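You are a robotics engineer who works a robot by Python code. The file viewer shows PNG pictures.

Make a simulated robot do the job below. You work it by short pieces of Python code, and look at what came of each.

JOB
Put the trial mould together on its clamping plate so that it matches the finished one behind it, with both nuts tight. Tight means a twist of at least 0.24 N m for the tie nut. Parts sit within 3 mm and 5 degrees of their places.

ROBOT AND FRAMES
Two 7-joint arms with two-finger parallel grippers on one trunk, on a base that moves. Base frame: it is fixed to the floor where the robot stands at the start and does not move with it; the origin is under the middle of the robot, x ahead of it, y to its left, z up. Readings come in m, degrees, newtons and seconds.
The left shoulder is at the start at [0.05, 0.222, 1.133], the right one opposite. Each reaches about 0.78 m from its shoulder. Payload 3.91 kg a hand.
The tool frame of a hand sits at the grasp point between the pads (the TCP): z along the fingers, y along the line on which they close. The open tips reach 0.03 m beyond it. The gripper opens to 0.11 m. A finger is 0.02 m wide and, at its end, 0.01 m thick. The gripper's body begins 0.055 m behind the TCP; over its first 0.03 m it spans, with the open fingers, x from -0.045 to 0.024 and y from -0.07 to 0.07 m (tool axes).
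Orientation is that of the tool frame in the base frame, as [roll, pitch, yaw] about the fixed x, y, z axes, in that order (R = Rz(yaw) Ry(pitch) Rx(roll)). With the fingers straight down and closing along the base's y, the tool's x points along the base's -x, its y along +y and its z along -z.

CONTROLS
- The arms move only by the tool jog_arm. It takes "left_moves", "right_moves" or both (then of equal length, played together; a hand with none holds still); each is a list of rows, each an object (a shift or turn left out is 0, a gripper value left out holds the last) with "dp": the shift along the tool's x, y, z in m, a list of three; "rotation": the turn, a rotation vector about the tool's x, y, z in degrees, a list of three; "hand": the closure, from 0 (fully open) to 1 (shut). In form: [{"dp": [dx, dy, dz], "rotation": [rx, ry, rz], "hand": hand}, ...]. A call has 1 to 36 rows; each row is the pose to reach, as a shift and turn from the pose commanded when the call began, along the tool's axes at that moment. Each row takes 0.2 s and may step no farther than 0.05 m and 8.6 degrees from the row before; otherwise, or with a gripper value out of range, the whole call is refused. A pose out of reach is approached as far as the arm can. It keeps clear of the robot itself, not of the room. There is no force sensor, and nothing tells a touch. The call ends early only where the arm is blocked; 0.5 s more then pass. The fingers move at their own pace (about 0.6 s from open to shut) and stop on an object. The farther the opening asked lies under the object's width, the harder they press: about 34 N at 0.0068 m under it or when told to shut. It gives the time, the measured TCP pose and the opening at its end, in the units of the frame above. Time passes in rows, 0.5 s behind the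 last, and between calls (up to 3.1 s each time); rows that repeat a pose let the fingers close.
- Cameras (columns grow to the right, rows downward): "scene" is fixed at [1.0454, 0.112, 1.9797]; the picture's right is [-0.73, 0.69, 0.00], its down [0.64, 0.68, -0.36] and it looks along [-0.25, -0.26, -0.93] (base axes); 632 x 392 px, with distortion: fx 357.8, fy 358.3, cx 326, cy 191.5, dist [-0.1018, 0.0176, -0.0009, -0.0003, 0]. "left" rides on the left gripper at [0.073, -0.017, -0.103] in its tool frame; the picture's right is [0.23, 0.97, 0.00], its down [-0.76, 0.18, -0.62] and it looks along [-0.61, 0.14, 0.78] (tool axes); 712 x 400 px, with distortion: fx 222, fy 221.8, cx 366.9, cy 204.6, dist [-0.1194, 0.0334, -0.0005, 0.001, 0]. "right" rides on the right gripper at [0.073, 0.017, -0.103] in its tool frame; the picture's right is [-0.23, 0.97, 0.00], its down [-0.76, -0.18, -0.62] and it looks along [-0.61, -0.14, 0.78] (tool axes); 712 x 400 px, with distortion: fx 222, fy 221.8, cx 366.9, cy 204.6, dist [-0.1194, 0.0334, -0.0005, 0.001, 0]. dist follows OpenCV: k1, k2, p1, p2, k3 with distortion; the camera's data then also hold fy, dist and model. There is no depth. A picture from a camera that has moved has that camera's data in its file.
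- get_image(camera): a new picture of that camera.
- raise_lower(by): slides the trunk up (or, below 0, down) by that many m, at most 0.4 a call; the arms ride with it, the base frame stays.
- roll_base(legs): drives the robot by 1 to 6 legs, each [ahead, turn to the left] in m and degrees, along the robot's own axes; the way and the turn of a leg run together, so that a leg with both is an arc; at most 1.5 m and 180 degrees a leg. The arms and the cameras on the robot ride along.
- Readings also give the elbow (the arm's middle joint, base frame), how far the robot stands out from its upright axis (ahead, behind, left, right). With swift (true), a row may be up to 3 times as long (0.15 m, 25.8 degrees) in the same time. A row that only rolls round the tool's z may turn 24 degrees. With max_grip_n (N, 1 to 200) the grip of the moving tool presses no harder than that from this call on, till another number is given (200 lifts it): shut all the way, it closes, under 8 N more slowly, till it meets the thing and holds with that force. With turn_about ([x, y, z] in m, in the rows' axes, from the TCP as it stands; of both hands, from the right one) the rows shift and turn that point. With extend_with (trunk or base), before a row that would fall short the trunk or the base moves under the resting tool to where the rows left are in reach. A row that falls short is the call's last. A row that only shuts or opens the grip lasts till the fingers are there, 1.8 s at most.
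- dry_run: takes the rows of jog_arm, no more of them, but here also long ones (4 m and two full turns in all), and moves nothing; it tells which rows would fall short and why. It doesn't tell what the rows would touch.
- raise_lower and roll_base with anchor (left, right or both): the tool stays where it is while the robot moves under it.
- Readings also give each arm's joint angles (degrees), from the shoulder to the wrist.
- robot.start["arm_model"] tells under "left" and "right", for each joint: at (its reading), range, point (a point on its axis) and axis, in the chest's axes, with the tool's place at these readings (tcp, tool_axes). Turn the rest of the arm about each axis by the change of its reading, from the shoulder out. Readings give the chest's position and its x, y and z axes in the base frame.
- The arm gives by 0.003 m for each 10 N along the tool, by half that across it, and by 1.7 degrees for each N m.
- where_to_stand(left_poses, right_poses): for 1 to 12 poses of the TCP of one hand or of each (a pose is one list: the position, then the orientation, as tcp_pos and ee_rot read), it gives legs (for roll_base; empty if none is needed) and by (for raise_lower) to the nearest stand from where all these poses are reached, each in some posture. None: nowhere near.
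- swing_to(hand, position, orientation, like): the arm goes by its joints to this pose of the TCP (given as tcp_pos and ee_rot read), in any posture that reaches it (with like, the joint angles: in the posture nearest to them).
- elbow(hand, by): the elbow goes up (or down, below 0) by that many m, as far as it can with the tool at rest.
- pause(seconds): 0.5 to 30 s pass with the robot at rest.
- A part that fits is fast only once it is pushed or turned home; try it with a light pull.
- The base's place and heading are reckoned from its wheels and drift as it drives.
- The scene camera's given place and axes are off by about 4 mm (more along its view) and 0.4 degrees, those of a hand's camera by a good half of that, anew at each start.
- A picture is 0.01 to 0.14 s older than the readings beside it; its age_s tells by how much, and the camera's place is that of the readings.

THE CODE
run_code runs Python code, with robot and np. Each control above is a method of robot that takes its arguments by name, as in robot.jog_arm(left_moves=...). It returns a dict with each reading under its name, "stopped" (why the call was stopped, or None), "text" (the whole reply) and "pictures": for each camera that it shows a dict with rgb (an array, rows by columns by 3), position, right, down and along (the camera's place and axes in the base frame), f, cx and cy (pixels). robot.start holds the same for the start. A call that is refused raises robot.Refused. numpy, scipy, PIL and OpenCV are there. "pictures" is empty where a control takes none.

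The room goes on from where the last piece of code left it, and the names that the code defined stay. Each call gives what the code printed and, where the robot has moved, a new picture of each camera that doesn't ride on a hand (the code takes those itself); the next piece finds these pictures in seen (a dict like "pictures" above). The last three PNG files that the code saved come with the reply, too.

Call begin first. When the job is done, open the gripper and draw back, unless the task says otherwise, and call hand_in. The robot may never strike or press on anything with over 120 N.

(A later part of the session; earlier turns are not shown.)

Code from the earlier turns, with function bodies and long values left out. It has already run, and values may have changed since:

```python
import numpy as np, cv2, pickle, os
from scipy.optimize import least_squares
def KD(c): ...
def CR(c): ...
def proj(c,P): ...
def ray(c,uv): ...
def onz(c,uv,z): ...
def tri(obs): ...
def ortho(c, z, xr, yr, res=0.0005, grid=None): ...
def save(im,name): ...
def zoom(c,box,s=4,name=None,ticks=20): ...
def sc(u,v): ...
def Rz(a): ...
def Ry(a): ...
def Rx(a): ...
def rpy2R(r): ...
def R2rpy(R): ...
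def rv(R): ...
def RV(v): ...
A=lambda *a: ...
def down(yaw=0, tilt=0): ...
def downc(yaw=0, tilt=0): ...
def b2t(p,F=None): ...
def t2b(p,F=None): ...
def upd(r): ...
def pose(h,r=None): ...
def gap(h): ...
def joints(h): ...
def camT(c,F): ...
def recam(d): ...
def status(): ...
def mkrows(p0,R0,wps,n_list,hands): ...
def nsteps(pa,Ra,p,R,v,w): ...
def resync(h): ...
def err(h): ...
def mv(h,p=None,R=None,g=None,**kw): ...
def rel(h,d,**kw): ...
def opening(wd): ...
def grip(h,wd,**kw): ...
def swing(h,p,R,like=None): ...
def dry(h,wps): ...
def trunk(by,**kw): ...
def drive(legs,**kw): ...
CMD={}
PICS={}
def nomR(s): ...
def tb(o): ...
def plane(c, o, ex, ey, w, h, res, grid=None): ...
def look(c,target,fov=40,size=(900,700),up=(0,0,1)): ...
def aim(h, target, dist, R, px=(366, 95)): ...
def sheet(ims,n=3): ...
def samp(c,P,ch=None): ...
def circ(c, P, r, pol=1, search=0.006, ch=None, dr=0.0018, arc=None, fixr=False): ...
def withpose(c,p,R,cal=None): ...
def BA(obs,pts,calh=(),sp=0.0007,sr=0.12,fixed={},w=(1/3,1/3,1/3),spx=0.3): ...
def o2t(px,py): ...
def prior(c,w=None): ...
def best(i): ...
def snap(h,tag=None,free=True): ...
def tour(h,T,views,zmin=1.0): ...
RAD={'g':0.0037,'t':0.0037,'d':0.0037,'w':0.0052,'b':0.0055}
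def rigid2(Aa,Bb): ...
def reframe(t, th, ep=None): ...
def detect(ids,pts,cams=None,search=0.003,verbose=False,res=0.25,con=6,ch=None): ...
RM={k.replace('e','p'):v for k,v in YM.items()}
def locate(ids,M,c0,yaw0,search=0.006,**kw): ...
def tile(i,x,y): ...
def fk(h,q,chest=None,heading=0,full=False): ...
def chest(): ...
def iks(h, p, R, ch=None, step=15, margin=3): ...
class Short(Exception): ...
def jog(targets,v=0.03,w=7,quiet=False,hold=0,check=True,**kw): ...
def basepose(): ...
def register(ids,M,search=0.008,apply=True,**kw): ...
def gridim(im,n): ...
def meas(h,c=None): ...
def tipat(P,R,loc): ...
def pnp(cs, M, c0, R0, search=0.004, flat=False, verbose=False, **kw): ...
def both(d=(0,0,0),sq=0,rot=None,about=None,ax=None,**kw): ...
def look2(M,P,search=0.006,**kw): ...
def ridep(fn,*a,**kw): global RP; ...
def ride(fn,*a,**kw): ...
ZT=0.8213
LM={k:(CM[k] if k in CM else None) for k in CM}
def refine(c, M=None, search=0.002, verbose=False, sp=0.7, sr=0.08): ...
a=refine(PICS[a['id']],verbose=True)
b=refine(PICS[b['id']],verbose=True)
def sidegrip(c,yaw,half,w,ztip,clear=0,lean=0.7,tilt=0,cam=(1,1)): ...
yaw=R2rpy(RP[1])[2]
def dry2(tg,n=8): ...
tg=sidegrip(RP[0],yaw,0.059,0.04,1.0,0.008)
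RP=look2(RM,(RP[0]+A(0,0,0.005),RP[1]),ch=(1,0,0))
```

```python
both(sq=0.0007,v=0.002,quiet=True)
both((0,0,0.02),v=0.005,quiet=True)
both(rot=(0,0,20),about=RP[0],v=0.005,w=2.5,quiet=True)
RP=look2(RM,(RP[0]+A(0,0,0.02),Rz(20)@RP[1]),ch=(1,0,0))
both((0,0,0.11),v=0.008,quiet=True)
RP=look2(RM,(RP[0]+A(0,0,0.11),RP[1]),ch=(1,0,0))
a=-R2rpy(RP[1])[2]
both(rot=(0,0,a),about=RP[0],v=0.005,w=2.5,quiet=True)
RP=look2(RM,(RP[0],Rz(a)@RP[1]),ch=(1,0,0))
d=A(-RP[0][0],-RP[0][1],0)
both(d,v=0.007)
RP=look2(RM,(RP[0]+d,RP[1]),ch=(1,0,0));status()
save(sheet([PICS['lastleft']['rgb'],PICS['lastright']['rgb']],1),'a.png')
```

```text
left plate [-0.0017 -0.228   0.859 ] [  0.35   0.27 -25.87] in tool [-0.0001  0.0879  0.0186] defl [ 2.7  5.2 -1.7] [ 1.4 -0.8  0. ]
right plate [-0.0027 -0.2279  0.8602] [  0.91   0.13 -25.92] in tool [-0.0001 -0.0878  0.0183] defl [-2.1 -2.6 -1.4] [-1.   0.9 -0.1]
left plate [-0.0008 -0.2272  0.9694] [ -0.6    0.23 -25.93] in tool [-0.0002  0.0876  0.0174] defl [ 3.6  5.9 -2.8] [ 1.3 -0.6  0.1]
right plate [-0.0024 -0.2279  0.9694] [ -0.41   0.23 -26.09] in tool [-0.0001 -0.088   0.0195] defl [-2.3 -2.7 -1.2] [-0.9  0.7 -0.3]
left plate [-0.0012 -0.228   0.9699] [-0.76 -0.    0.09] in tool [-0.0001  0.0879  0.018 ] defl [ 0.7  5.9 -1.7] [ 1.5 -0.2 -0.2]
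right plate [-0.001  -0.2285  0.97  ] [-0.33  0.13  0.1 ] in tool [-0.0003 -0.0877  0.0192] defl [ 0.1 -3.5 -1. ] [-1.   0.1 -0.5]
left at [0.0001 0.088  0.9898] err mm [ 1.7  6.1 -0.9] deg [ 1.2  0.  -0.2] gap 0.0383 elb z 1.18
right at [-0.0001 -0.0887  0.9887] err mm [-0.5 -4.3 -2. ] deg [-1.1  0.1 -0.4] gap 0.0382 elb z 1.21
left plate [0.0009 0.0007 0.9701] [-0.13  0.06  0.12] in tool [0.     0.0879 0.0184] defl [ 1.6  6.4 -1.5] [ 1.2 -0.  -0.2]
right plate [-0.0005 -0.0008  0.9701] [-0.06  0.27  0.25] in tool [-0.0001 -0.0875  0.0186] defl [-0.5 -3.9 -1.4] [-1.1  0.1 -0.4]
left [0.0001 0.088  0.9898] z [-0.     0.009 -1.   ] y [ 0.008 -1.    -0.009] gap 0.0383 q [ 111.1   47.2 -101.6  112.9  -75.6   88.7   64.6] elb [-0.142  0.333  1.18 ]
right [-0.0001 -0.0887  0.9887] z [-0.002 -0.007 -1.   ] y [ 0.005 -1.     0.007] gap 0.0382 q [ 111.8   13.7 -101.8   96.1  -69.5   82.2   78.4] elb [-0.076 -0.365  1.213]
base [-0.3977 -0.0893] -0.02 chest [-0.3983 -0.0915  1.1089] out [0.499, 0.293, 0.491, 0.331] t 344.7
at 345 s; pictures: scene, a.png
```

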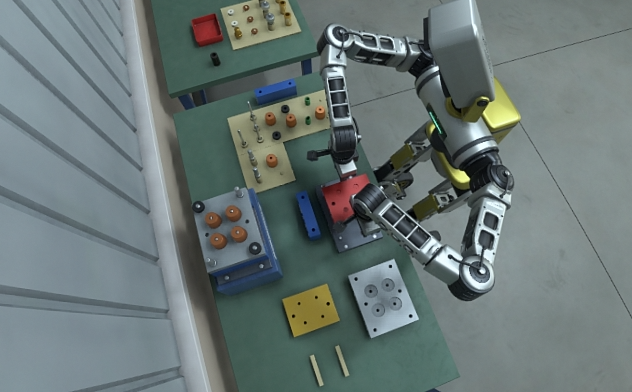

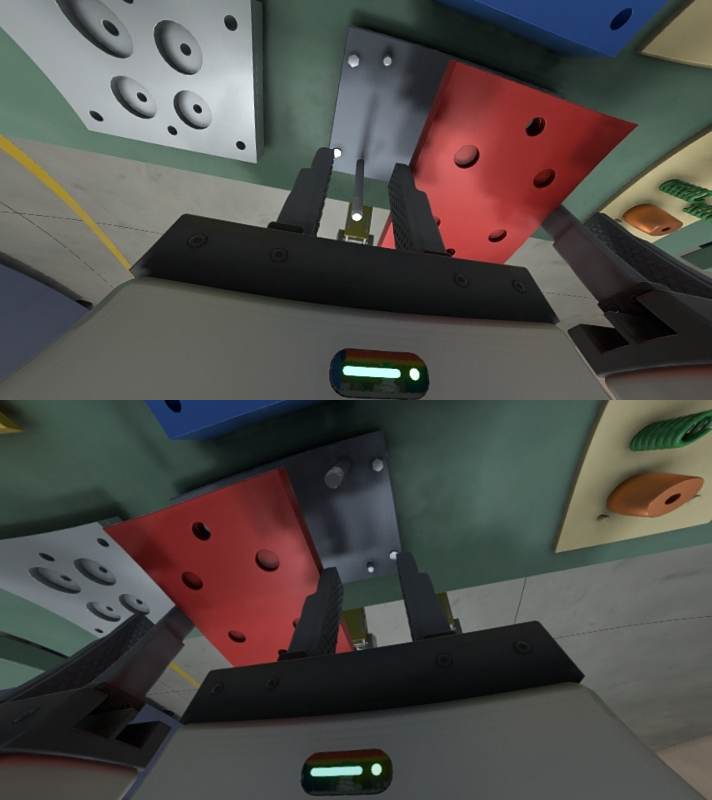

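```python
def look3(M,P,search=0.004,LMs=None,verbose=True,**kw):
    cs=[]
    for h in('left','right'):
        c=refine(snap(h,free=False),LMs);PICS['last'+h]=c;cs.append(c)
        if verbose:
            q=pnp(c,M,*P,search,**kw)
            if q: print(' ',h,'plate',q[0],R2rpy(q[1]).round(2),'in tool',(c['R'].T@(q[0]-c['p'])).round(4),'defl',((c['p']-CMD[h][0])*1e3).round(1),rv(c['R']@CMD[h][1].T).round(1))
    q=pnp(cs,M,*P,search,verbose=True,**kw)
    return q
def align(M,P,z,**kw):
    d=A(-P[0][0],-P[0][1],z-P[0][2]);r=-rv(P[1])
    both(d,rot=(0,0,r[2]),about=P[0],v=0.004,quiet=True,hold=1)
    return look3(M,(P[0]+d,Rz(r[2])@P[1]),**kw)
RP=align(RM,RP,0.929,ch=(1,0,0))
RP=align(RM,RP,0.926,ch=(1,0,0))
save(sheet([PICS['lastleft']['rgb'],PICS['lastright']['rgb']],1),'a.png')
```

```text
left plate [0.0003 0.0001 0.9288] [0.35 0.14 0.7 ] in tool [0.0005 0.0877 0.0189] defl [ 0.2  5.6 -1.1] [1.3 0.  0.2]
  right plate [-0.0001 -0.0002  0.9285] [ 0.95 -0.02  0.77] in tool [-0.0009 -0.0878  0.0186] defl [ 1.3 -3.5 -1.8] [-1.2 -0.  -0.2]
pnp [ 0.0001 -0.0002  0.9285] rpy [0.56 0.15 0.75] ['h0', 'h1', 'p0', 'p1', 'p3', 'h0', 'p0', 'p1', 'p2'] px 0.49
  left plate [0.0005 0.0003 0.927 ] [0.49 0.32 0.61] in tool [0.0011 0.0877 0.0187] defl [-0.2  5.6 -0.2] [1.4 0.2 0.3]
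  right plate [-0.0002  0.0002  0.9257] [1.03 0.13 0.58] in tool [-0.0014 -0.088   0.0184] defl [ 1.9 -3.4 -1.9] [-1.4  0.2 -0. ]
pnp [ 0.0001 -0.0002  0.9264] rpy [0.37 0.41 0.57] ['h0', 'h1', 'p0', 'p1', 'p3', 'h0', 'p0', 'p1', 'p2'] px 0.55
at 348 s; pictures: scene, a.png
```

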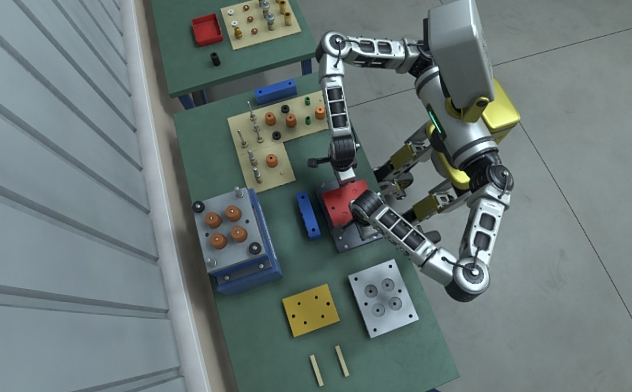

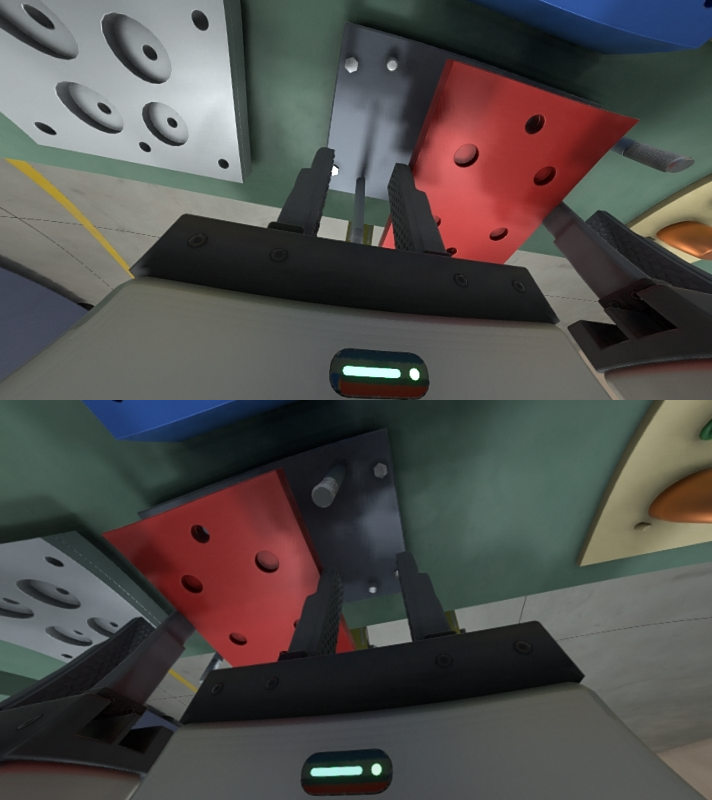

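```python
RP=align(RM,RP,0.925,ch=(1,0,0))
both((0,0,-0.005),v=0.002,quiet=True,hold=1)
RP=look3(RM,(RP[0]+A(0,0,-0.005),RP[1]),ch=(1,0,0))
save(sheet([PICS['lastleft']['rgb'],PICS['lastright']['rgb']],1),'a.png')
```

```text
left plate [-0.0001  0.0003  0.9241] [ 0.42  0.33 -0.55] in tool [0.0007 0.0878 0.0191] defl [ 0.1  5.5 -1.9] [1.1 0.3 0.1]
  right plate [-0.0009  0.0001  0.9238] [ 0.99  0.24 -0.38] in tool [-0.001  -0.0881  0.0185] defl [ 0.9 -3.8 -2.3] [-1.4  0.2 -0.1]
pnp [-0.0005 -0.0001  0.9239] rpy [ 0.75  0.21 -0.42] ['h0', 'h1', 'p0', 'p1', 'p3', 'h0', 'p0', 'p1', 'p2'] px 1.00
  left plate [0.0001 0.0004 0.9199] [ 0.66  0.23 -0.57] in tool [0.0008 0.0876 0.0192] defl [ 0.3  5.5 -1.1] [1.  0.2 0.1]
  right plate [-0.0005  0.0002  0.9182] [ 1.17  0.25 -0.35] in tool [-0.0011 -0.088   0.0183] defl [ 1.2 -3.7 -3.1] [-1.4  0.1 -0.2]
pnp [-0.0002 -0.0004  0.9191] rpy [ 0.39  0.37 -0.5 ] ['h0', 'h1', 'p0', 'p1', 'p3', 'h0', 'p0', 'p1', 'p2'] px 0.91
at 350 s; pictures: scene, a.png
```

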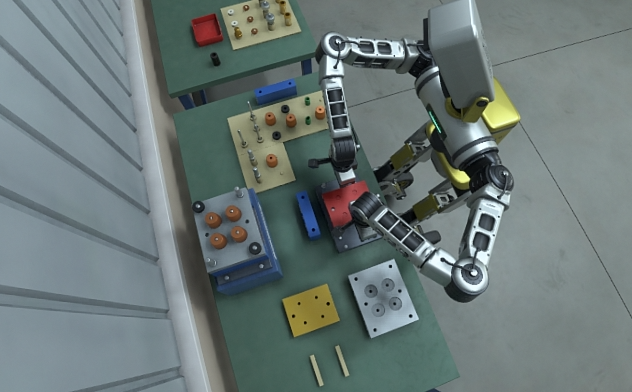

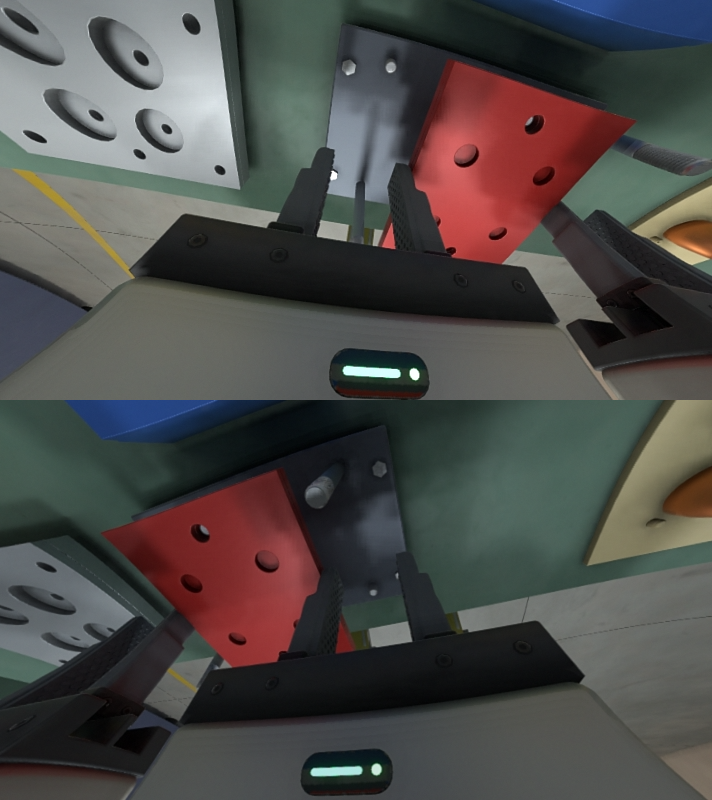

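```python
RMp={k:v for k,v in RM.items() if k[0]=='p'}
for dz in(0.008,0.015,0.02,0.017):
    both((0,0,-dz),v=0.003,quiet=True,hold=1)
    zt=RP[0][2]-dz
    RP=look3(RMp,(RP[0]+A(0,0,-dz),RP[1]),ch=(1,0,0))
    if abs(RP[0][2]-zt)>0.003 or np.abs(R2rpy(RP[1])[:2]).max()>2.5: print('halt');break
save(sheet([PICS['lastleft']['rgb'],PICS['lastright']['rgb']],1),'a.png')
```

```text
left plate [-0.0002  0.0001  0.9115] [-0.18  0.46 -0.49] in tool [0.0007 0.0881 0.0191] defl [ 0.3  5.6 -1.6] [ 1.   0.4 -0. ]
  right plate [-0.0003  0.0003  0.9114] [ 0.63  0.46 -0.53] in tool [-0.0012 -0.088   0.019 ] defl [ 1.2 -3.6 -1.2] [-1.4  0.  -0.3]
pnp [-0.0002  0.0002  0.9117] rpy [ 0.23  0.59 -0.49] ['p0', 'p1', 'p3', 'p0', 'p1', 'p2'] px 0.28
  left plate [-0.0001 -0.0001  0.8967] [-0.13  0.34 -0.4 ] in tool [0.0006 0.0881 0.0191] defl [ 0.2  5.5 -1.4] [1.  0.2 0.1]
  right plate [-0.0004  0.0003  0.8965] [ 0.53  0.45 -0.57] in tool [-0.0011 -0.0881  0.019 ] defl [ 1.  -3.8 -1.2] [-1.3 -0.1 -0.3]
pnp [-0.0001 -0.      0.8969] rpy [ 0.19  0.52 -0.46] ['p0', 'p1', 'p3', 'p0', 'p1', 'p2'] px 0.22
  left plate [-0.0002 -0.0001  0.8758] [-0.14  0.53 -0.42] in tool [0.0006 0.0885 0.0197] defl [ 0.3  5.9 -1.8] [0.9 0.4 0. ]
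  right plate [-0.0005  0.0003  0.8759] [ 0.68  0.52 -0.49] in tool [-0.001  -0.0883  0.019 ] defl [ 0.9 -4.  -2. ] [-1.2 -0.1 -0.2]
pnp [-0.0003 -0.      0.8762] rpy [ 0.32  0.64 -0.41] ['p0', 'p1', 'p3', 'p0', 'p1', 'p2'] px 0.45
  left plate [-0.0002  0.      0.8586] [-0.47  0.54 -0.4 ] in tool [0.0006 0.0879 0.0188] defl [ 0.1  5.3 -2.6] [1.2 0.4 0.1]
pnp: too few ['p0', 'p2']
pnp [-0.0002  0.0001  0.8588] rpy [-0.24  0.64 -0.35] ['p0', 'p1', 'p3', 'p0', 'p2'] px 0.21
at 356 s; pictures: scene, a.png
```

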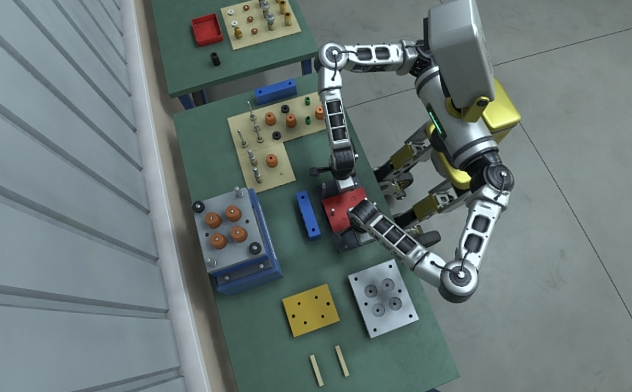

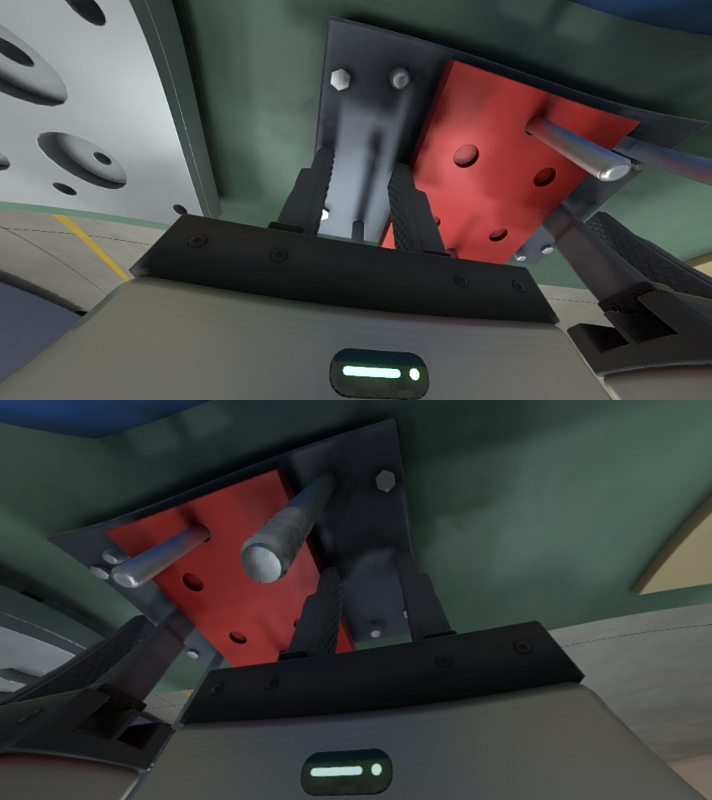

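```python
both((0,0,-0.0075),v=0.0015,quiet=True,hold=1)
RP=look3(RMp,(RP[0]+A(0,0,-0.006),RP[1]),ch=(1,0,0))
both((0,0,-0.001),v=0.0015,quiet=True,hold=1)
RP=look3(RMp,RP,ch=(1,0,0))
both(sq=-0.010,v=0.002)
both((0,0,0.13),v=0.015)
RP=look3(RMp,RP,ch=(1,0,0))
save(sheet([PICS['lastleft']['rgb'],PICS['lastright']['rgb']],1),'a.png')
```

```text
left plate [-0.0004  0.0003  0.8531] [-0.3   0.05 -0.45] in tool [0.0007 0.0879 0.0191] defl [-0.2  5.7 -0.7] [0.9 0.2 0.1]
pnp: too few ['p0', 'p2']
pnp [-0.0005  0.0003  0.8532] rpy [-0.16  0.18 -0.41] ['p0', 'p1', 'p3', 'p0', 'p2'] px 0.16
  left plate [-0.0005  0.0002  0.8534] [-0.32 -0.03 -0.53] in tool [0.0007 0.0878 0.0192] defl [-0.2  5.5  0.5] [ 0.8  0.1 -0. ]
pnp: too few ['p0', 'p2']
pnp [-0.0005  0.0001  0.8534] rpy [-0.29  0.05 -0.52] ['p0', 'p1', 'p3', 'p0', 'p2'] px 0.06
left at [0.0008 0.0932 0.8721] err mm [ 0.3  0.7 -0.1] deg [-0.1  0.2 -0.2] gap 0.0399 elb z 1.13
right at [-0.0027 -0.0939  0.8727] err mm [-0.3 -0.   0.5] deg [-0.1 -0.1  0.1] gap 0.0399 elb z 1.15
left at [0.0007 0.0943 1.0017] err mm [ 0.2  1.9 -0.5] deg [-0.1  0.2 -0.2] gap 0.0399 elb z 1.18
right at [-0.0025 -0.0922  1.0012] err mm [-0.1  1.7 -1. ] deg [-0.1 -0.1 -0. ] gap 0.0399 elb z 1.22
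  left plate [-0.0003  0.      0.8531] [-0.19  0.23 -0.48] in tool [0.0008 0.0922 0.1508] defl [0.6 1.9 0.4] [-0.1  0.2 -0.2]
  right plate [-0.0004  0.0002  0.853 ] [ 0.27 -0.12 -0.56] in tool [-0.     -0.0921  0.1497] defl [ 0.2  0.6 -0.4] [-0.2 -0.1 -0.1]
pnp [-0.0003  0.0001  0.8533] rpy [ 0.    0.06 -0.49] ['p0', 'p1', 'p2', 'p3', 'p0', 'p1', 'p2', 'p3'] px 0.11
at 362 s; pictures: scene, a.png
```

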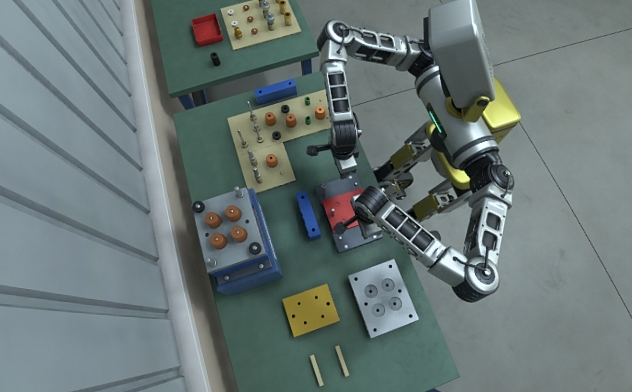

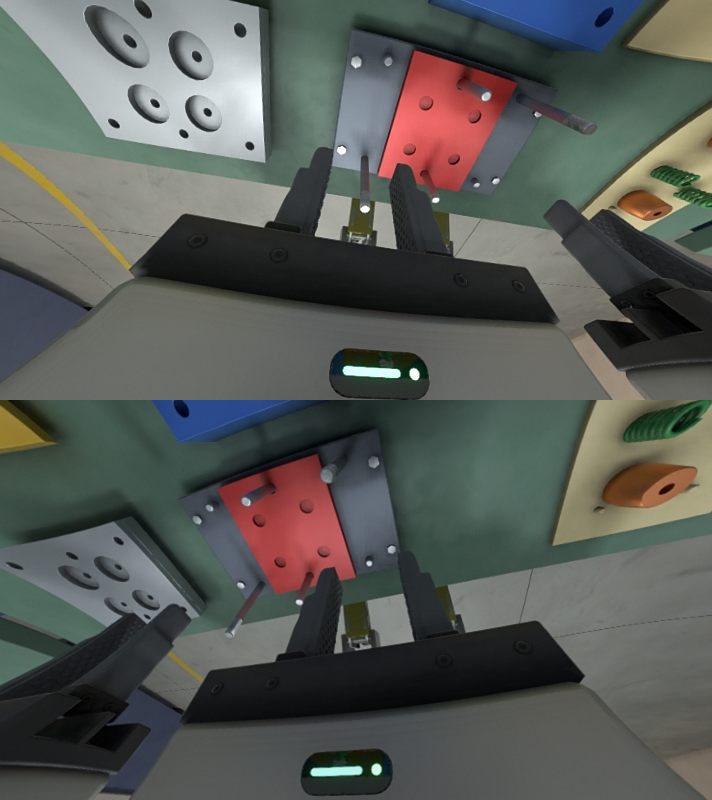

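```python
RED=RP
mv('left',A(0.0,0.25,1.10),downc(0),quiet=True)
mv('right',A(0.03,-0.20,1.06),downc(0),quiet=True)
drive([[0.10,0]]);status()
mv('right',A(0.03,-0.08,1.03),downc(0));b=snap('right')
mv('right',A(0.12,-0.42,1.02),downc(0));b2=snap('right')
register([b['id'],b2['id']],LM,0.008)
ids=[]
for P,R in[(A(0.19,-0.40,1.0),downc(0)),(A(0.23,-0.44,0.99),downc(0,10)),(A(0.23,-0.34,0.99),down(-90,0)),(A(0.22,-0.40,1.0),down(-20,10)),(A(0.24,-0.27,0.995),down(-20,15))]:
    try: mv('right',P,R);ids.append(snap('right')['id'])
    except Short as e: print(e)
iP=ids
save(sheet([PICS[i]['rgb'] for i in ids],2),'a.png')
```

```text
left [0.1009 0.2494 1.0999] z [ 0.002  0.002 -1.   ] y [-0.004 -1.    -0.002] gap 0.0399 q [123.3  65.2 -97.   99.2 -72.  110.5  36.4] elb [-0.127  0.392  1.184]
right [ 0.1297 -0.202   1.0606] z [-0.002  0.003 -1.   ] y [ 0.001 -1.    -0.003] gap 0.0399 q [118.1  31.3 -99.6  96.6 -65.6  92.6  63.6] elb [-0.012 -0.452  1.228]
base [-0.296  -0.0912] -0.32 chest [-0.2969 -0.092   1.1076] out [0.529, 0.293, 0.547, 0.424] t 366.5
right at [ 0.0284 -0.079   1.0287] err mm [-1.6  1.  -1.3] deg [-0.  -0.1 -0. ] gap 0.0399 elb z 1.25
right at [ 0.1201 -0.4198  1.0206] err mm [0.1 0.2 0.6] deg [0.1 0.  0.1] gap 0.0399 elb z 1.17
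register [-0.0004 -0.0009] yaw -0.01 n 19 / 19 res 0.39
right at [ 0.1882 -0.3987  0.9992] err mm [-1.8  1.3 -0.8] deg [0.1 0.1 0.1] gap 0.0399 elb z 1.18
right at [ 0.2289 -0.4402  0.9908] err mm [-1.1 -0.2  0.8] deg [ 0.1 -0.1  0.1] gap 0.0399 elb z 1.16
right at [ 0.2307 -0.3401  0.99  ] err mm [ 0.7 -0.1  0. ] deg [-0.2 -0.1  0.2] gap 0.0399 elb z 1.17
right at [ 0.2207 -0.4006  0.9987] err mm [ 0.7 -0.6 -1.3] deg [ 0.  -0.2 -0.1] gap 0.0399 elb z 1.16
right at [ 0.2409 -0.2689  0.9951] err mm [0.9 1.1 0.1] deg [ 0.1  0.2 -0.2] gap 0.0399 elb z 1.18
at 380 s; pictures: scene, a.png
```

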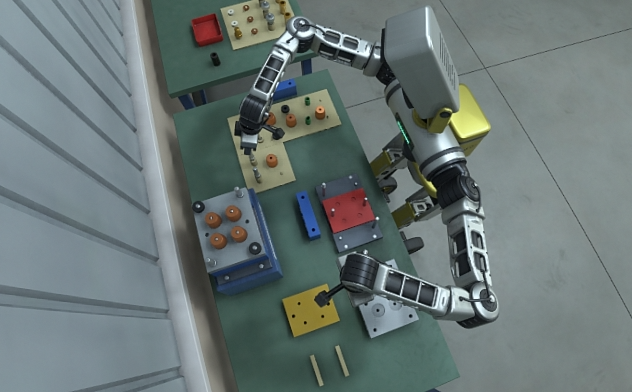

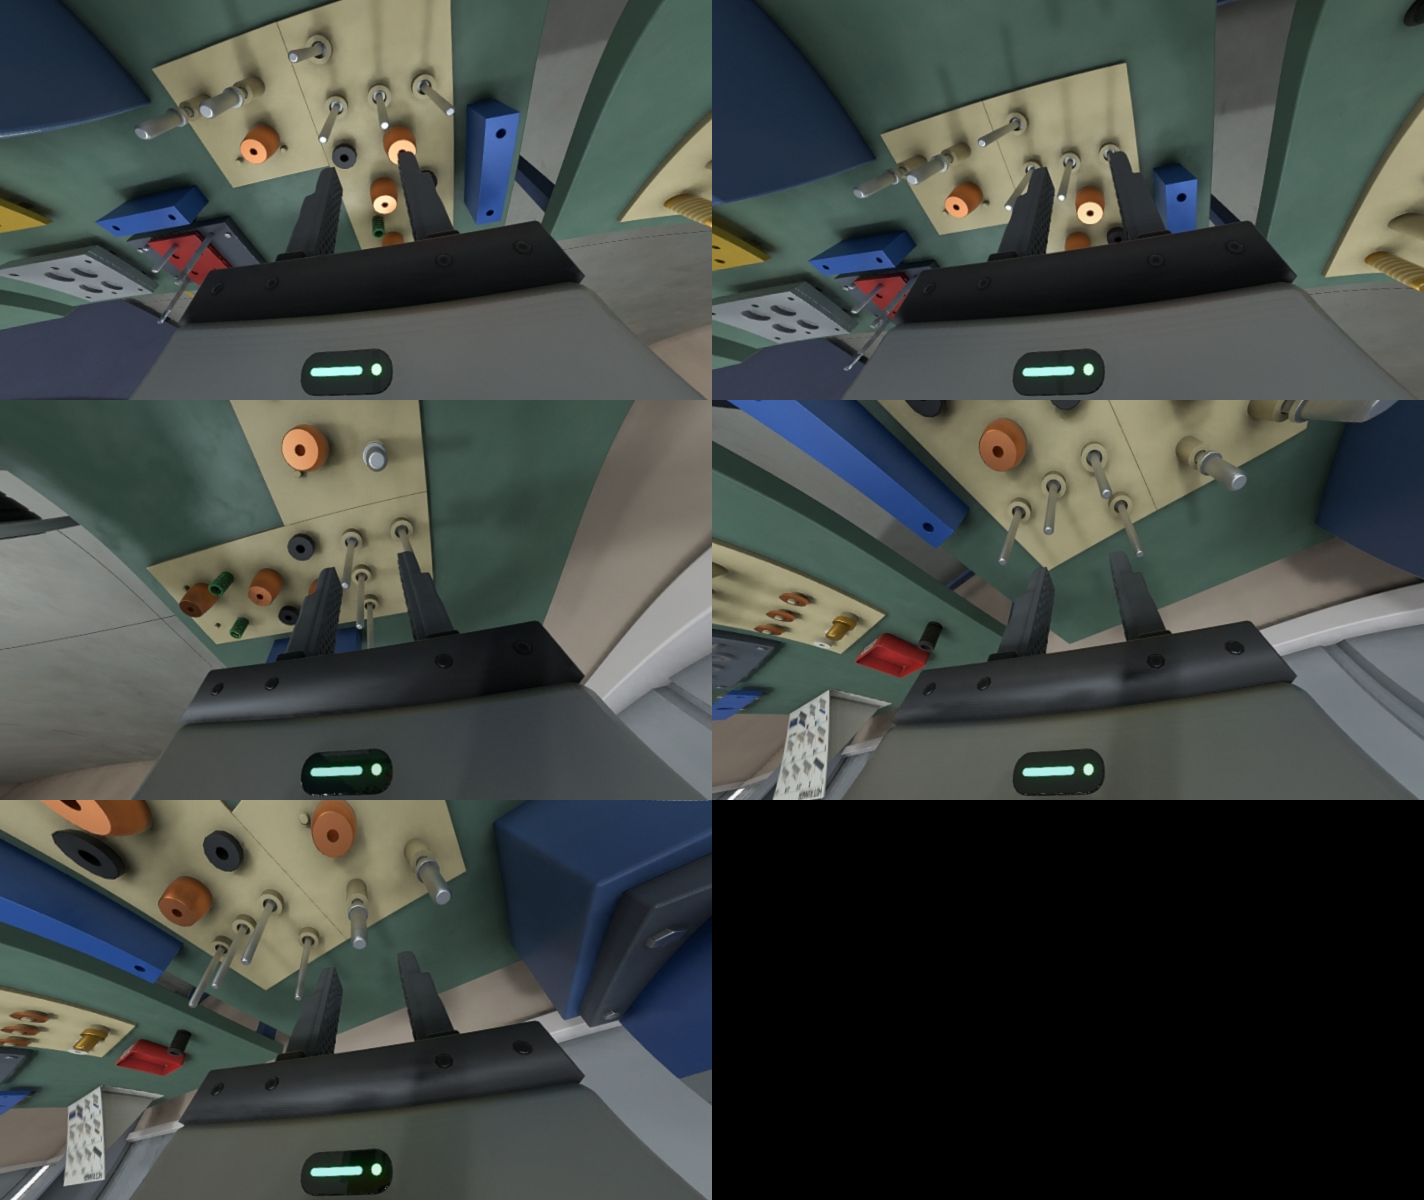

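```python
RAD.update(q=0.0028,l=0.0047)
pts={'q1':A(0.205,-0.365,0.934),'q2':A(0.205,-0.415,0.934),'q3':A(0.205,-0.465,0.934),'q4':A(0.265,-0.365,0.934),'l1':A(0.249,-0.281,0.932),'l2':A(0.249,-0.221,0.932)}
print(tri([(PICS[iP[0]],(141,133)),(PICS[iP[1]],(859-712,192)),(PICS[iP[4]],(443,897-800))]))
print(tri([(PICS[iP[0]],(206,110)),(PICS[iP[2]],(376,456-400)),(PICS[iP[4]],(360,942-800))]))
def tops(ids,P,r=0.012,res=0.0001):
    return [ortho(best(i) if not isinstance(i,dict) else i,P[2],(P[0]-r,P[0]+r),(P[1]-r,P[1]+r),res)[:int(2*r/res),:int(2*r/res)] for i in ids]
save(sheet(sum([tops(iP,P,0.012,0.00012) for P in pts.values()],[]),5),'a.png')
save(look(PICS[iP[4]],(0.23,-0.32,0.88),70,(1200,900)),'b.png')
save(look(PICS[iP[0]],(0.24,-0.39,0.86),35,(1000,800),up=(1,0,0)),'c.png')
```

```text
(array([ 0.2506, -0.2087,  0.9272]), [1.15, 0.39, 1.14])
(array([ 0.2506, -0.2781,  0.9257]), [1.27, 2.43, 1.33])
at 380 s; pictures: a.png, b.png, c.png
```

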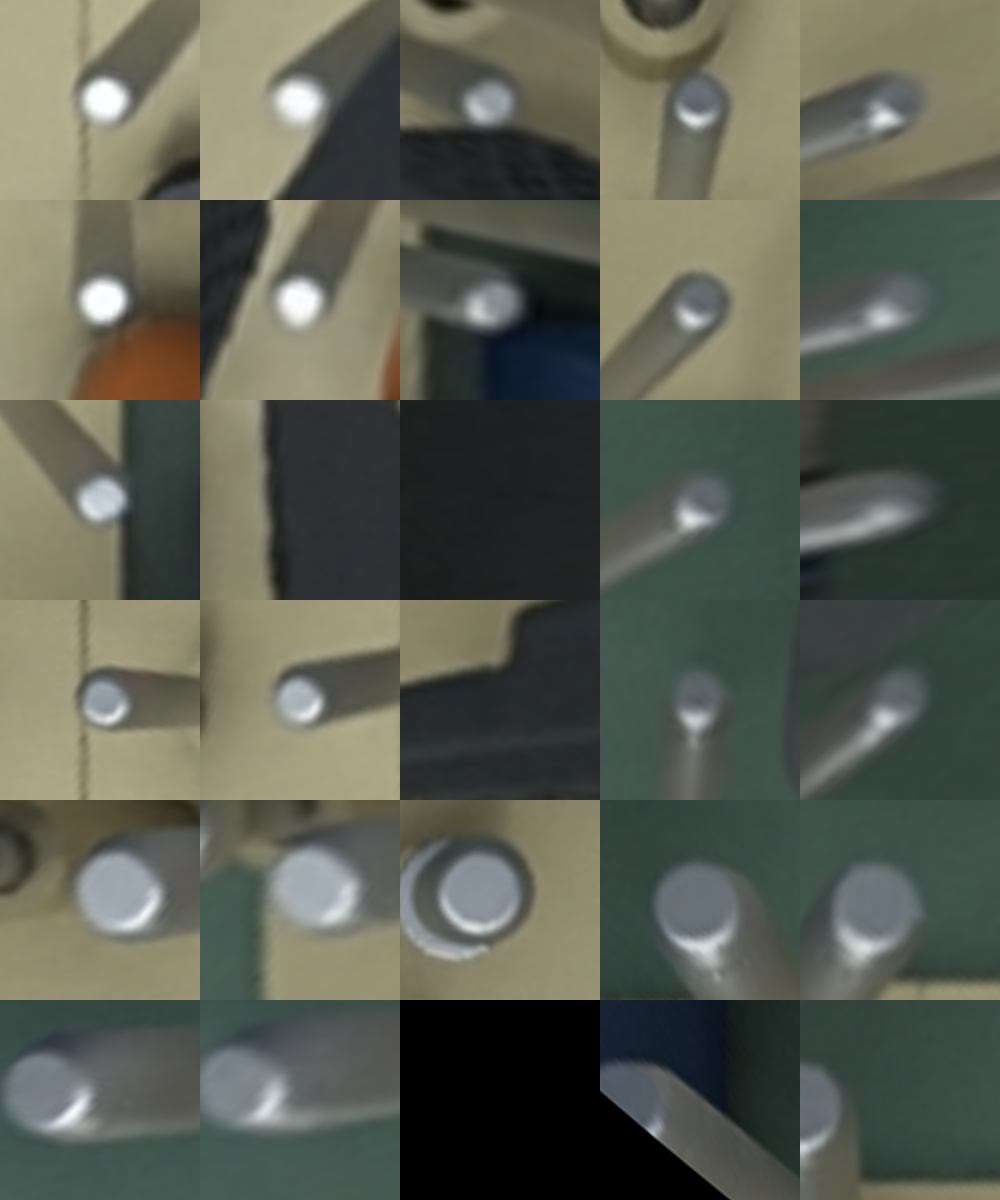

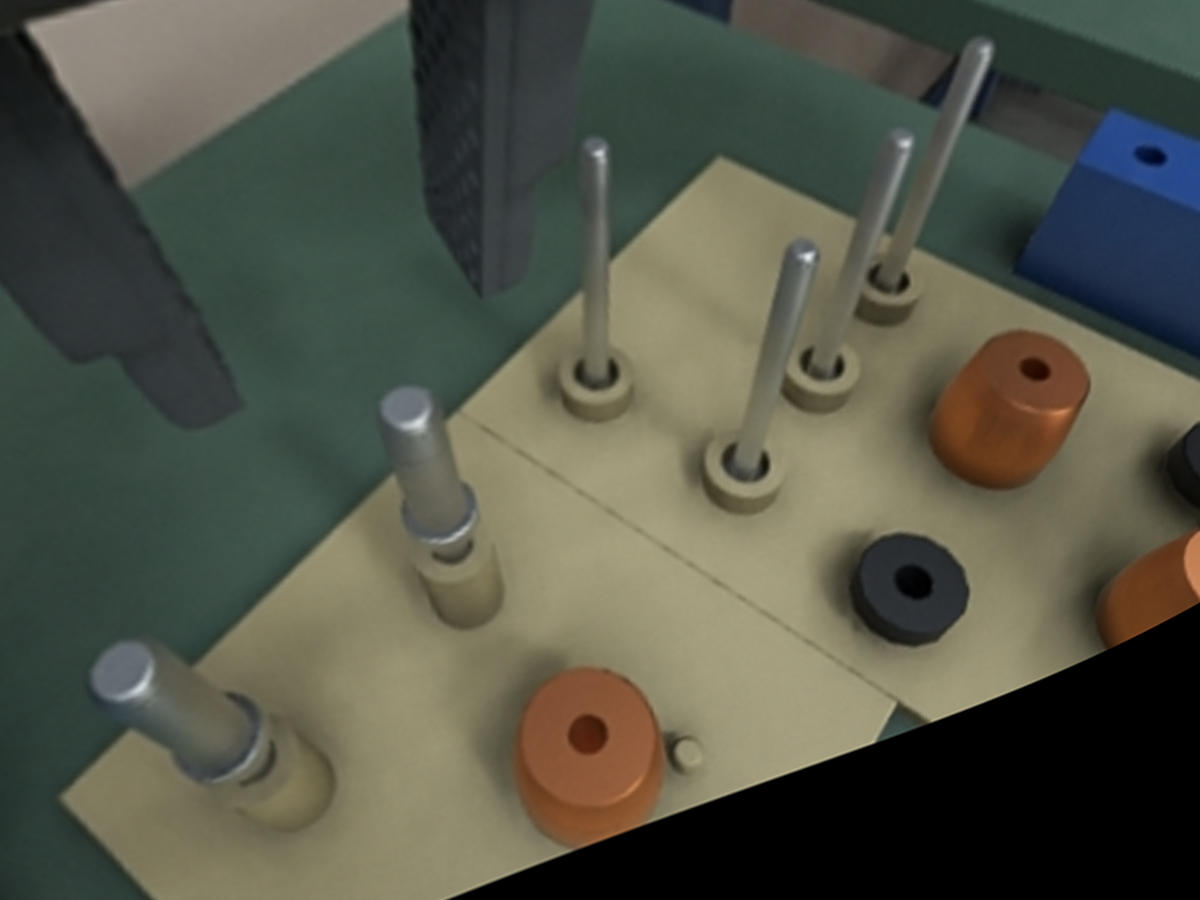

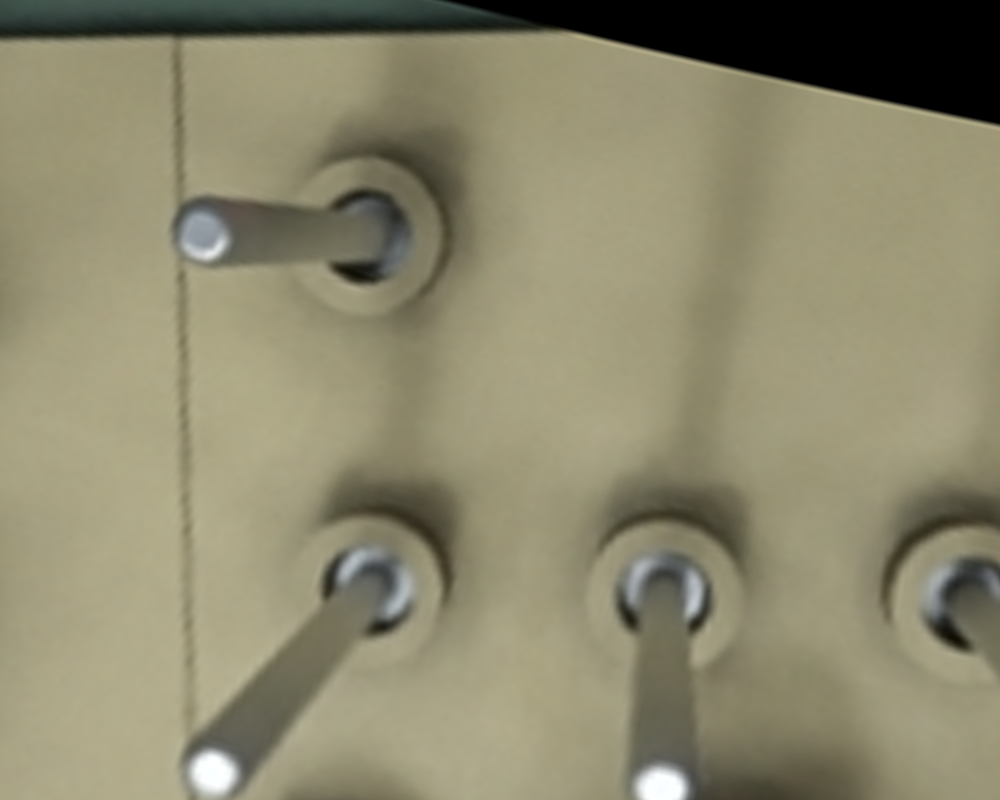

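```python
RD=downc(0)
def pick_pin(P,name):
    P=A(P)
    mv('right',A(P[0],P[1],1.0),RD,opening(0.03),quiet=True)
    mv('right',A(P[0],P[1],0.918),RD,v=0.012,hold=1)
    c=snap('right');PICS[name+'a']=c
    d=A(P[0],P[1],0.918)-c['p'];print('offset',(d*1e3).round(1))
    mv('right',g=1.0,max_grip_n=20);
    c=snap('right',free=False);PICS[name+'b']=c
    mv('right',A(P[0],P[1],0.94),RD,v=0.005,quiet=True)
    mv('right',A(P[0],P[1],1.05),RD,v=0.02)
    c=snap('right');PICS[name+'c']=c
    return c
c=pick_pin((0.205,-0.365),'q1')
def toolview(c,z,r=0.02,res=0.0001,ctr=(0,0)):
    # view of the plane z (tool axes); up = tool +x, right = tool +y
    im=plane(c,c['p']+c['R']@A(ctr[0]+r,ctr[1]-r,z),c['R'][:,1],-c['R'][:,0],2*r,2*r,res)[:int(2*r/res),:int(2*r/res)].copy()
    n=int(r/res);cv2.drawMarker(im,(n,n),(255,0,0),0,15,1);return im
save(sheet([toolview(PICS['q1'+k],0.918-0.8313) for k in 'abc'],3),'a.png');save(c['rgb'],'b.png')
```

```text
right at [ 0.2054 -0.3646  0.9186] err mm [0.4 0.4 0.6] deg [-0.2 -0.   0.2] gap 0.0299 elb z 1.14
offset [-0.3 -0.6 -0.5]
right at [ 0.2054 -0.3646  0.9185] err mm [0.4 0.4 0.5] deg [-0.2 -0.   0.2] gap 0.0068 elb z 1.14
right at [ 0.203  -0.3655  1.0504] err mm [-2.  -0.5  0.4] deg [-0.1 -0.   0.1] gap 0.0067 elb z 1.19
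at 392 s; pictures: scene, a.png, b.png
```

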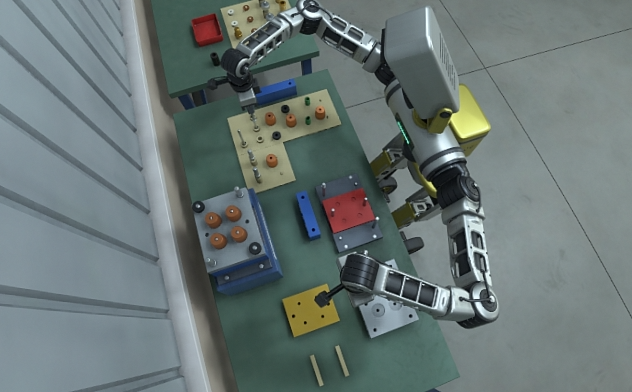

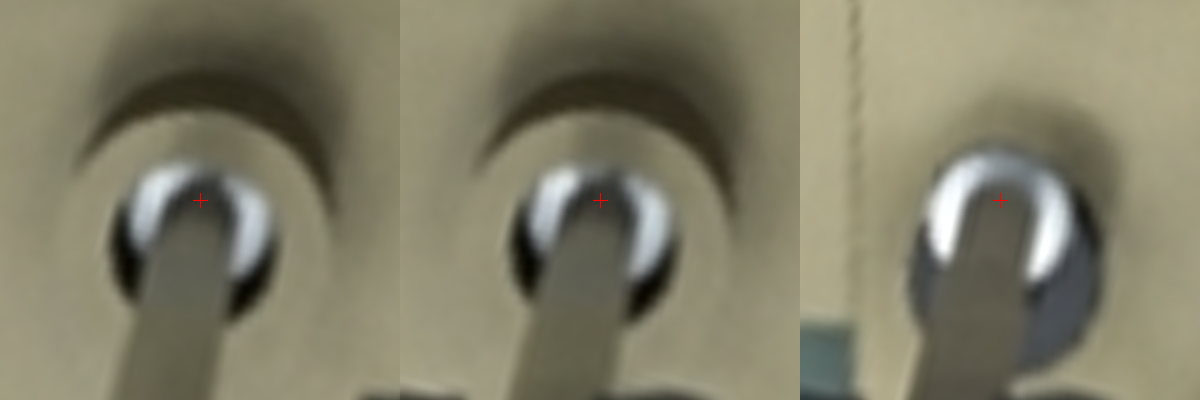

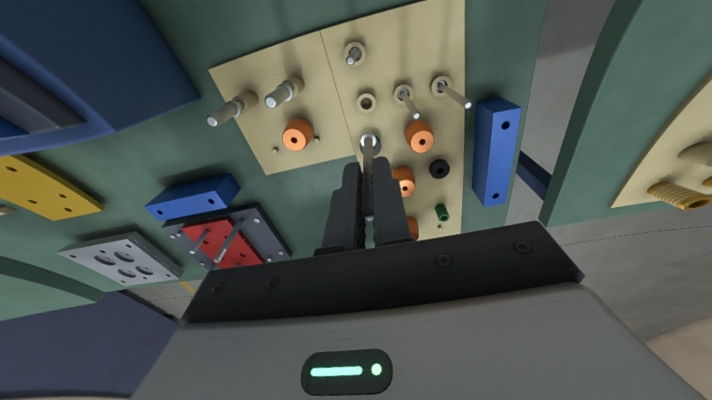

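```python
mv('left',A(0.02,0.22,1.05),downc(-90,30),0.0)
mv('left',A(0.0,0.17,0.96),downc(-90,65))
POCK={k:RED[0]+RED[1]@v for k,v in RMp.items()};print(POCK)
T=POCK['p2']
mv('right',A(T[0],T[1],1.05),RD,v=0.02)
mv('right',A(T[0],T[1],0.955),RD,v=0.012,hold=1)
cr=refine(snap('right'),verbose=True);cl=refine(snap('left'),verbose=True)
print(cr['p'],rv(cr['R']@RD.T))
def sideview(c,P,normal,w=0.05,z0=-0.02,z1=0.03,res=0.0001):
    n=A(normal);ex=np.cross(A(0,0,1),n)
    im=plane(c,A(P)-ex*w/2+A(0,0,z1),ex,(0,0,-1),w,z1-z0,res)[:int(round((z1-z0)/res)),:int(round(w/res))].copy()
    for k in np.arange(0,im.shape[0],0.005/res):
        for j in np.arange((w/2%0.005)/res,im.shape[1],0.005/res): cv2.drawMarker(im,(int(round(j)),int(round(k))),(255,255,0),0,5,1)
    cv2.drawMarker(im,(int(w/2/res),int(z1/res)),(0,255,0),0,15,1)
    return im
save(np.hstack([sideview(cl,T,(0,1,0),0.05,-0.02,0.08,0.000125),sideview(cr,T,(1,0,0),0.05,-0.02,0.08,0.000125)]),'a.png');save(sheet([cl['rgb'],cr['rgb']],1),'b.png');status()
```

```text
left at [0.0196 0.2193 1.0513] err mm [-0.4 -0.7  1.3] deg [-0.4 -0.2  0.2] gap 0.1102 elb z 1.11
left at [-0.0009  0.167   0.9587] err mm [-0.9 -3.  -1.3] deg [-0.2  0.3 -0.4] gap 0.1102 elb z 1.10
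{'p0': array([0.028 , 0.0298, 0.8532]), 'p1': array([ 0.0274, -0.0302,  0.8532]), 'p2': array([-0.028 ,  0.0303,  0.8533]), 'p3': array([-0.0285, -0.0297,  0.8533])}
right at [-0.029   0.0315  1.0496] err mm [-1.   1.2 -0.4] deg [ 0.2 -0.2 -0.1] gap 0.0067 elb z 1.26
right at [-0.028   0.0305  0.9545] err mm [-0.   0.2 -0.5] deg [ 0.2 -0.1 -0. ] gap 0.0067 elb z 1.22
refine right [ 0.17  0.12 -1.03  0.   -0.02  0.02] ['gF', 'gN', 'tN', 'dF', 'dN', 'w1', 'w3', 'w4'] px 0.32
refine left [-0.04 -2.07  1.25 -0.08  0.02  0.01] ['tN', 'dF', 'w1', 'w2', 'w3', 'b1', 'b2'] px 0.31
[-0.0277  0.0312  0.954 ] [ 0.1668 -0.1545 -0.0131]
left [-0.0009  0.1671  0.9586] z [-0.004 -0.907 -0.421] y [-1.     0.003  0.004] gap 0.1102 q [  95.    98.2 -107.2  119.7  -29.5   65.7  -90.1] elb [-0.269  0.431  1.094]
right [-0.028   0.0305  0.9545] z [ 0.002  0.003 -1.   ] y [-0.    -1.    -0.003] gap 0.0067 q [ 115.2   -9.7 -100.2   99.4  -67.    72.6  103.2] elb [ 0.018 -0.245  1.22 ]
base [-0.295  -0.0903] -0.31 chest [-0.2966 -0.0897  1.1013] out [0.38, 0.293, 0.579, 0.293] t 404.3
at 404 s; pictures: scene, a.png, b.png
```

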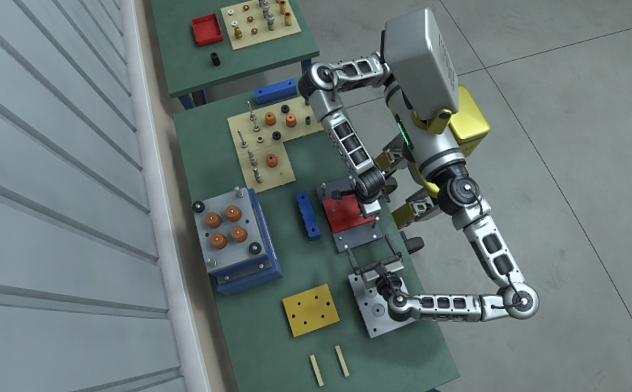

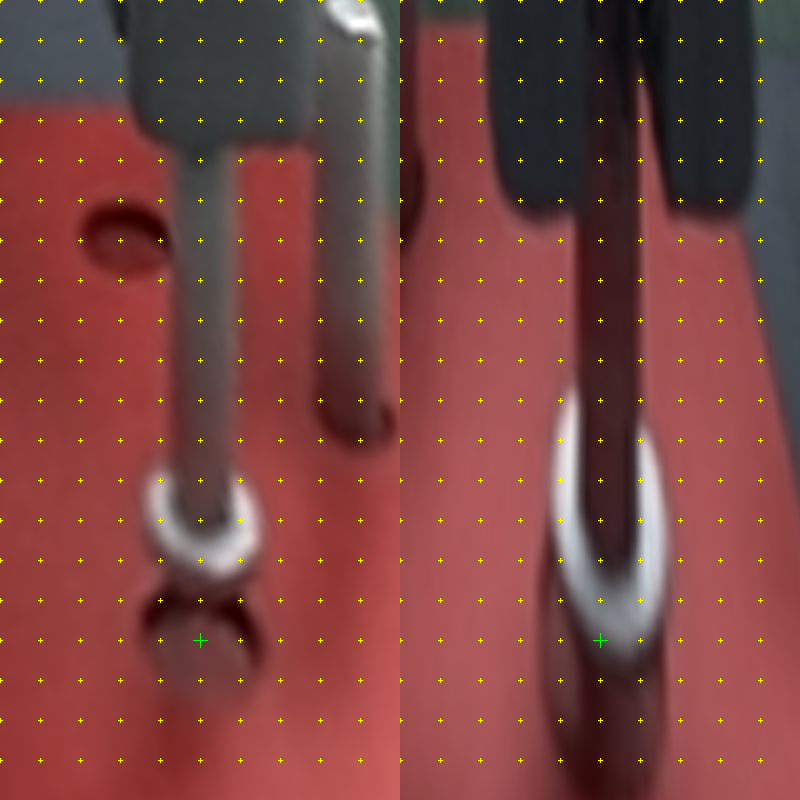

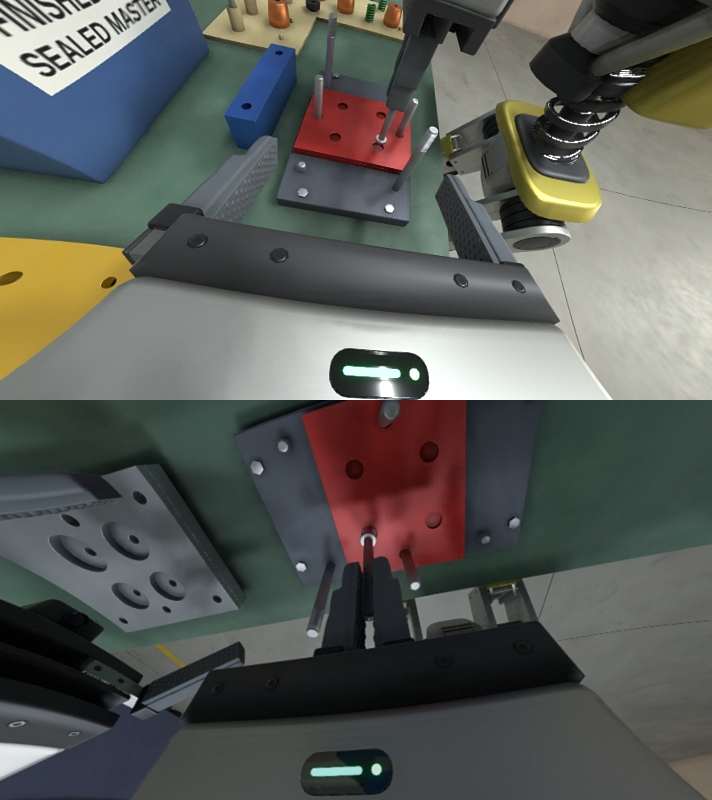

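```python
def two(T,z0=-0.015,z1=0.035,w=0.04,res=0.0001,name='a.png',free=True):
    global cr,cl
    cr=refine(snap('right',free=free));cl=refine(snap('left'))
    print('TCP',cr['p'],'defl',((cr['p']-CMD['right'][0])*1e3).round(1),rv(cr['R']@CMD['right'][1].T).round(2))
    save(np.hstack([sideview(cl,T,(0,1,0),w,z0,z1,res),sideview(cr,T,(1,0,0),w,z0,z1,res)]),name)
rel('right',(0,-0.001,-0.009),v=0.003,hold=1);two(T)
```

```text
right at [-0.0283  0.0291  0.9445] err mm [-0.2 -0.2 -1.5] deg [ 0.2 -0.1 -0. ] gap 0.0067 elb z 1.22
TCP [-0.0268  0.0291  0.9452] defl [ 1.2 -0.2 -0.8] [ 0.2  -0.17 -0.01]
at 405 s; pictures: scene, a.png
```

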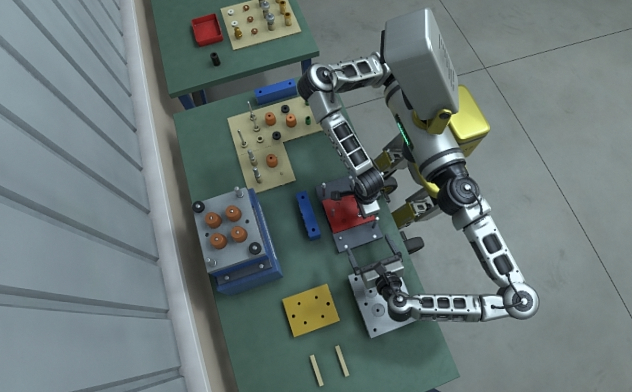

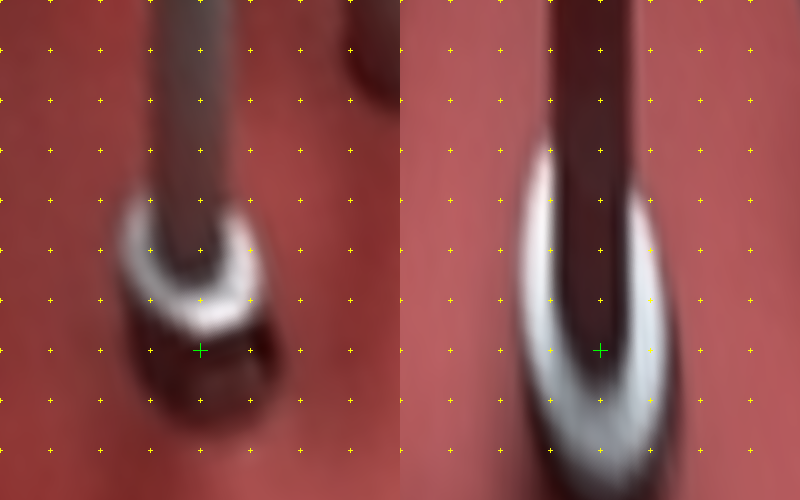

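```python
rel('right',(-0.0007,0.0005,-0.002),v=0.002,hold=1);two(T,name='a.png')
rel('right',(0,0,-0.004),v=0.001,hold=1);two(T,name='b.png',free=False)
```

```text
right at [-0.03    0.029   0.9424] err mm [-1.3 -0.8 -1.6] deg [ 0.2 -0.2 -0. ] gap 0.0067 elb z 1.22
TCP [-0.0282  0.0295  0.9434] defl [ 0.6 -0.3 -0.6] [ 0.19 -0.22 -0.02]
right at [-0.0287  0.029   0.9387] err mm [ 0.  -0.8 -1.3] deg [ 0.2 -0.1 -0. ] gap 0.0067 elb z 1.22
TCP [-0.0276  0.0301  0.9395] defl [ 1.2  0.3 -0.5] [ 0.2  -0.17 -0.04]
at 407 s; pictures: scene, a.png, b.png
```

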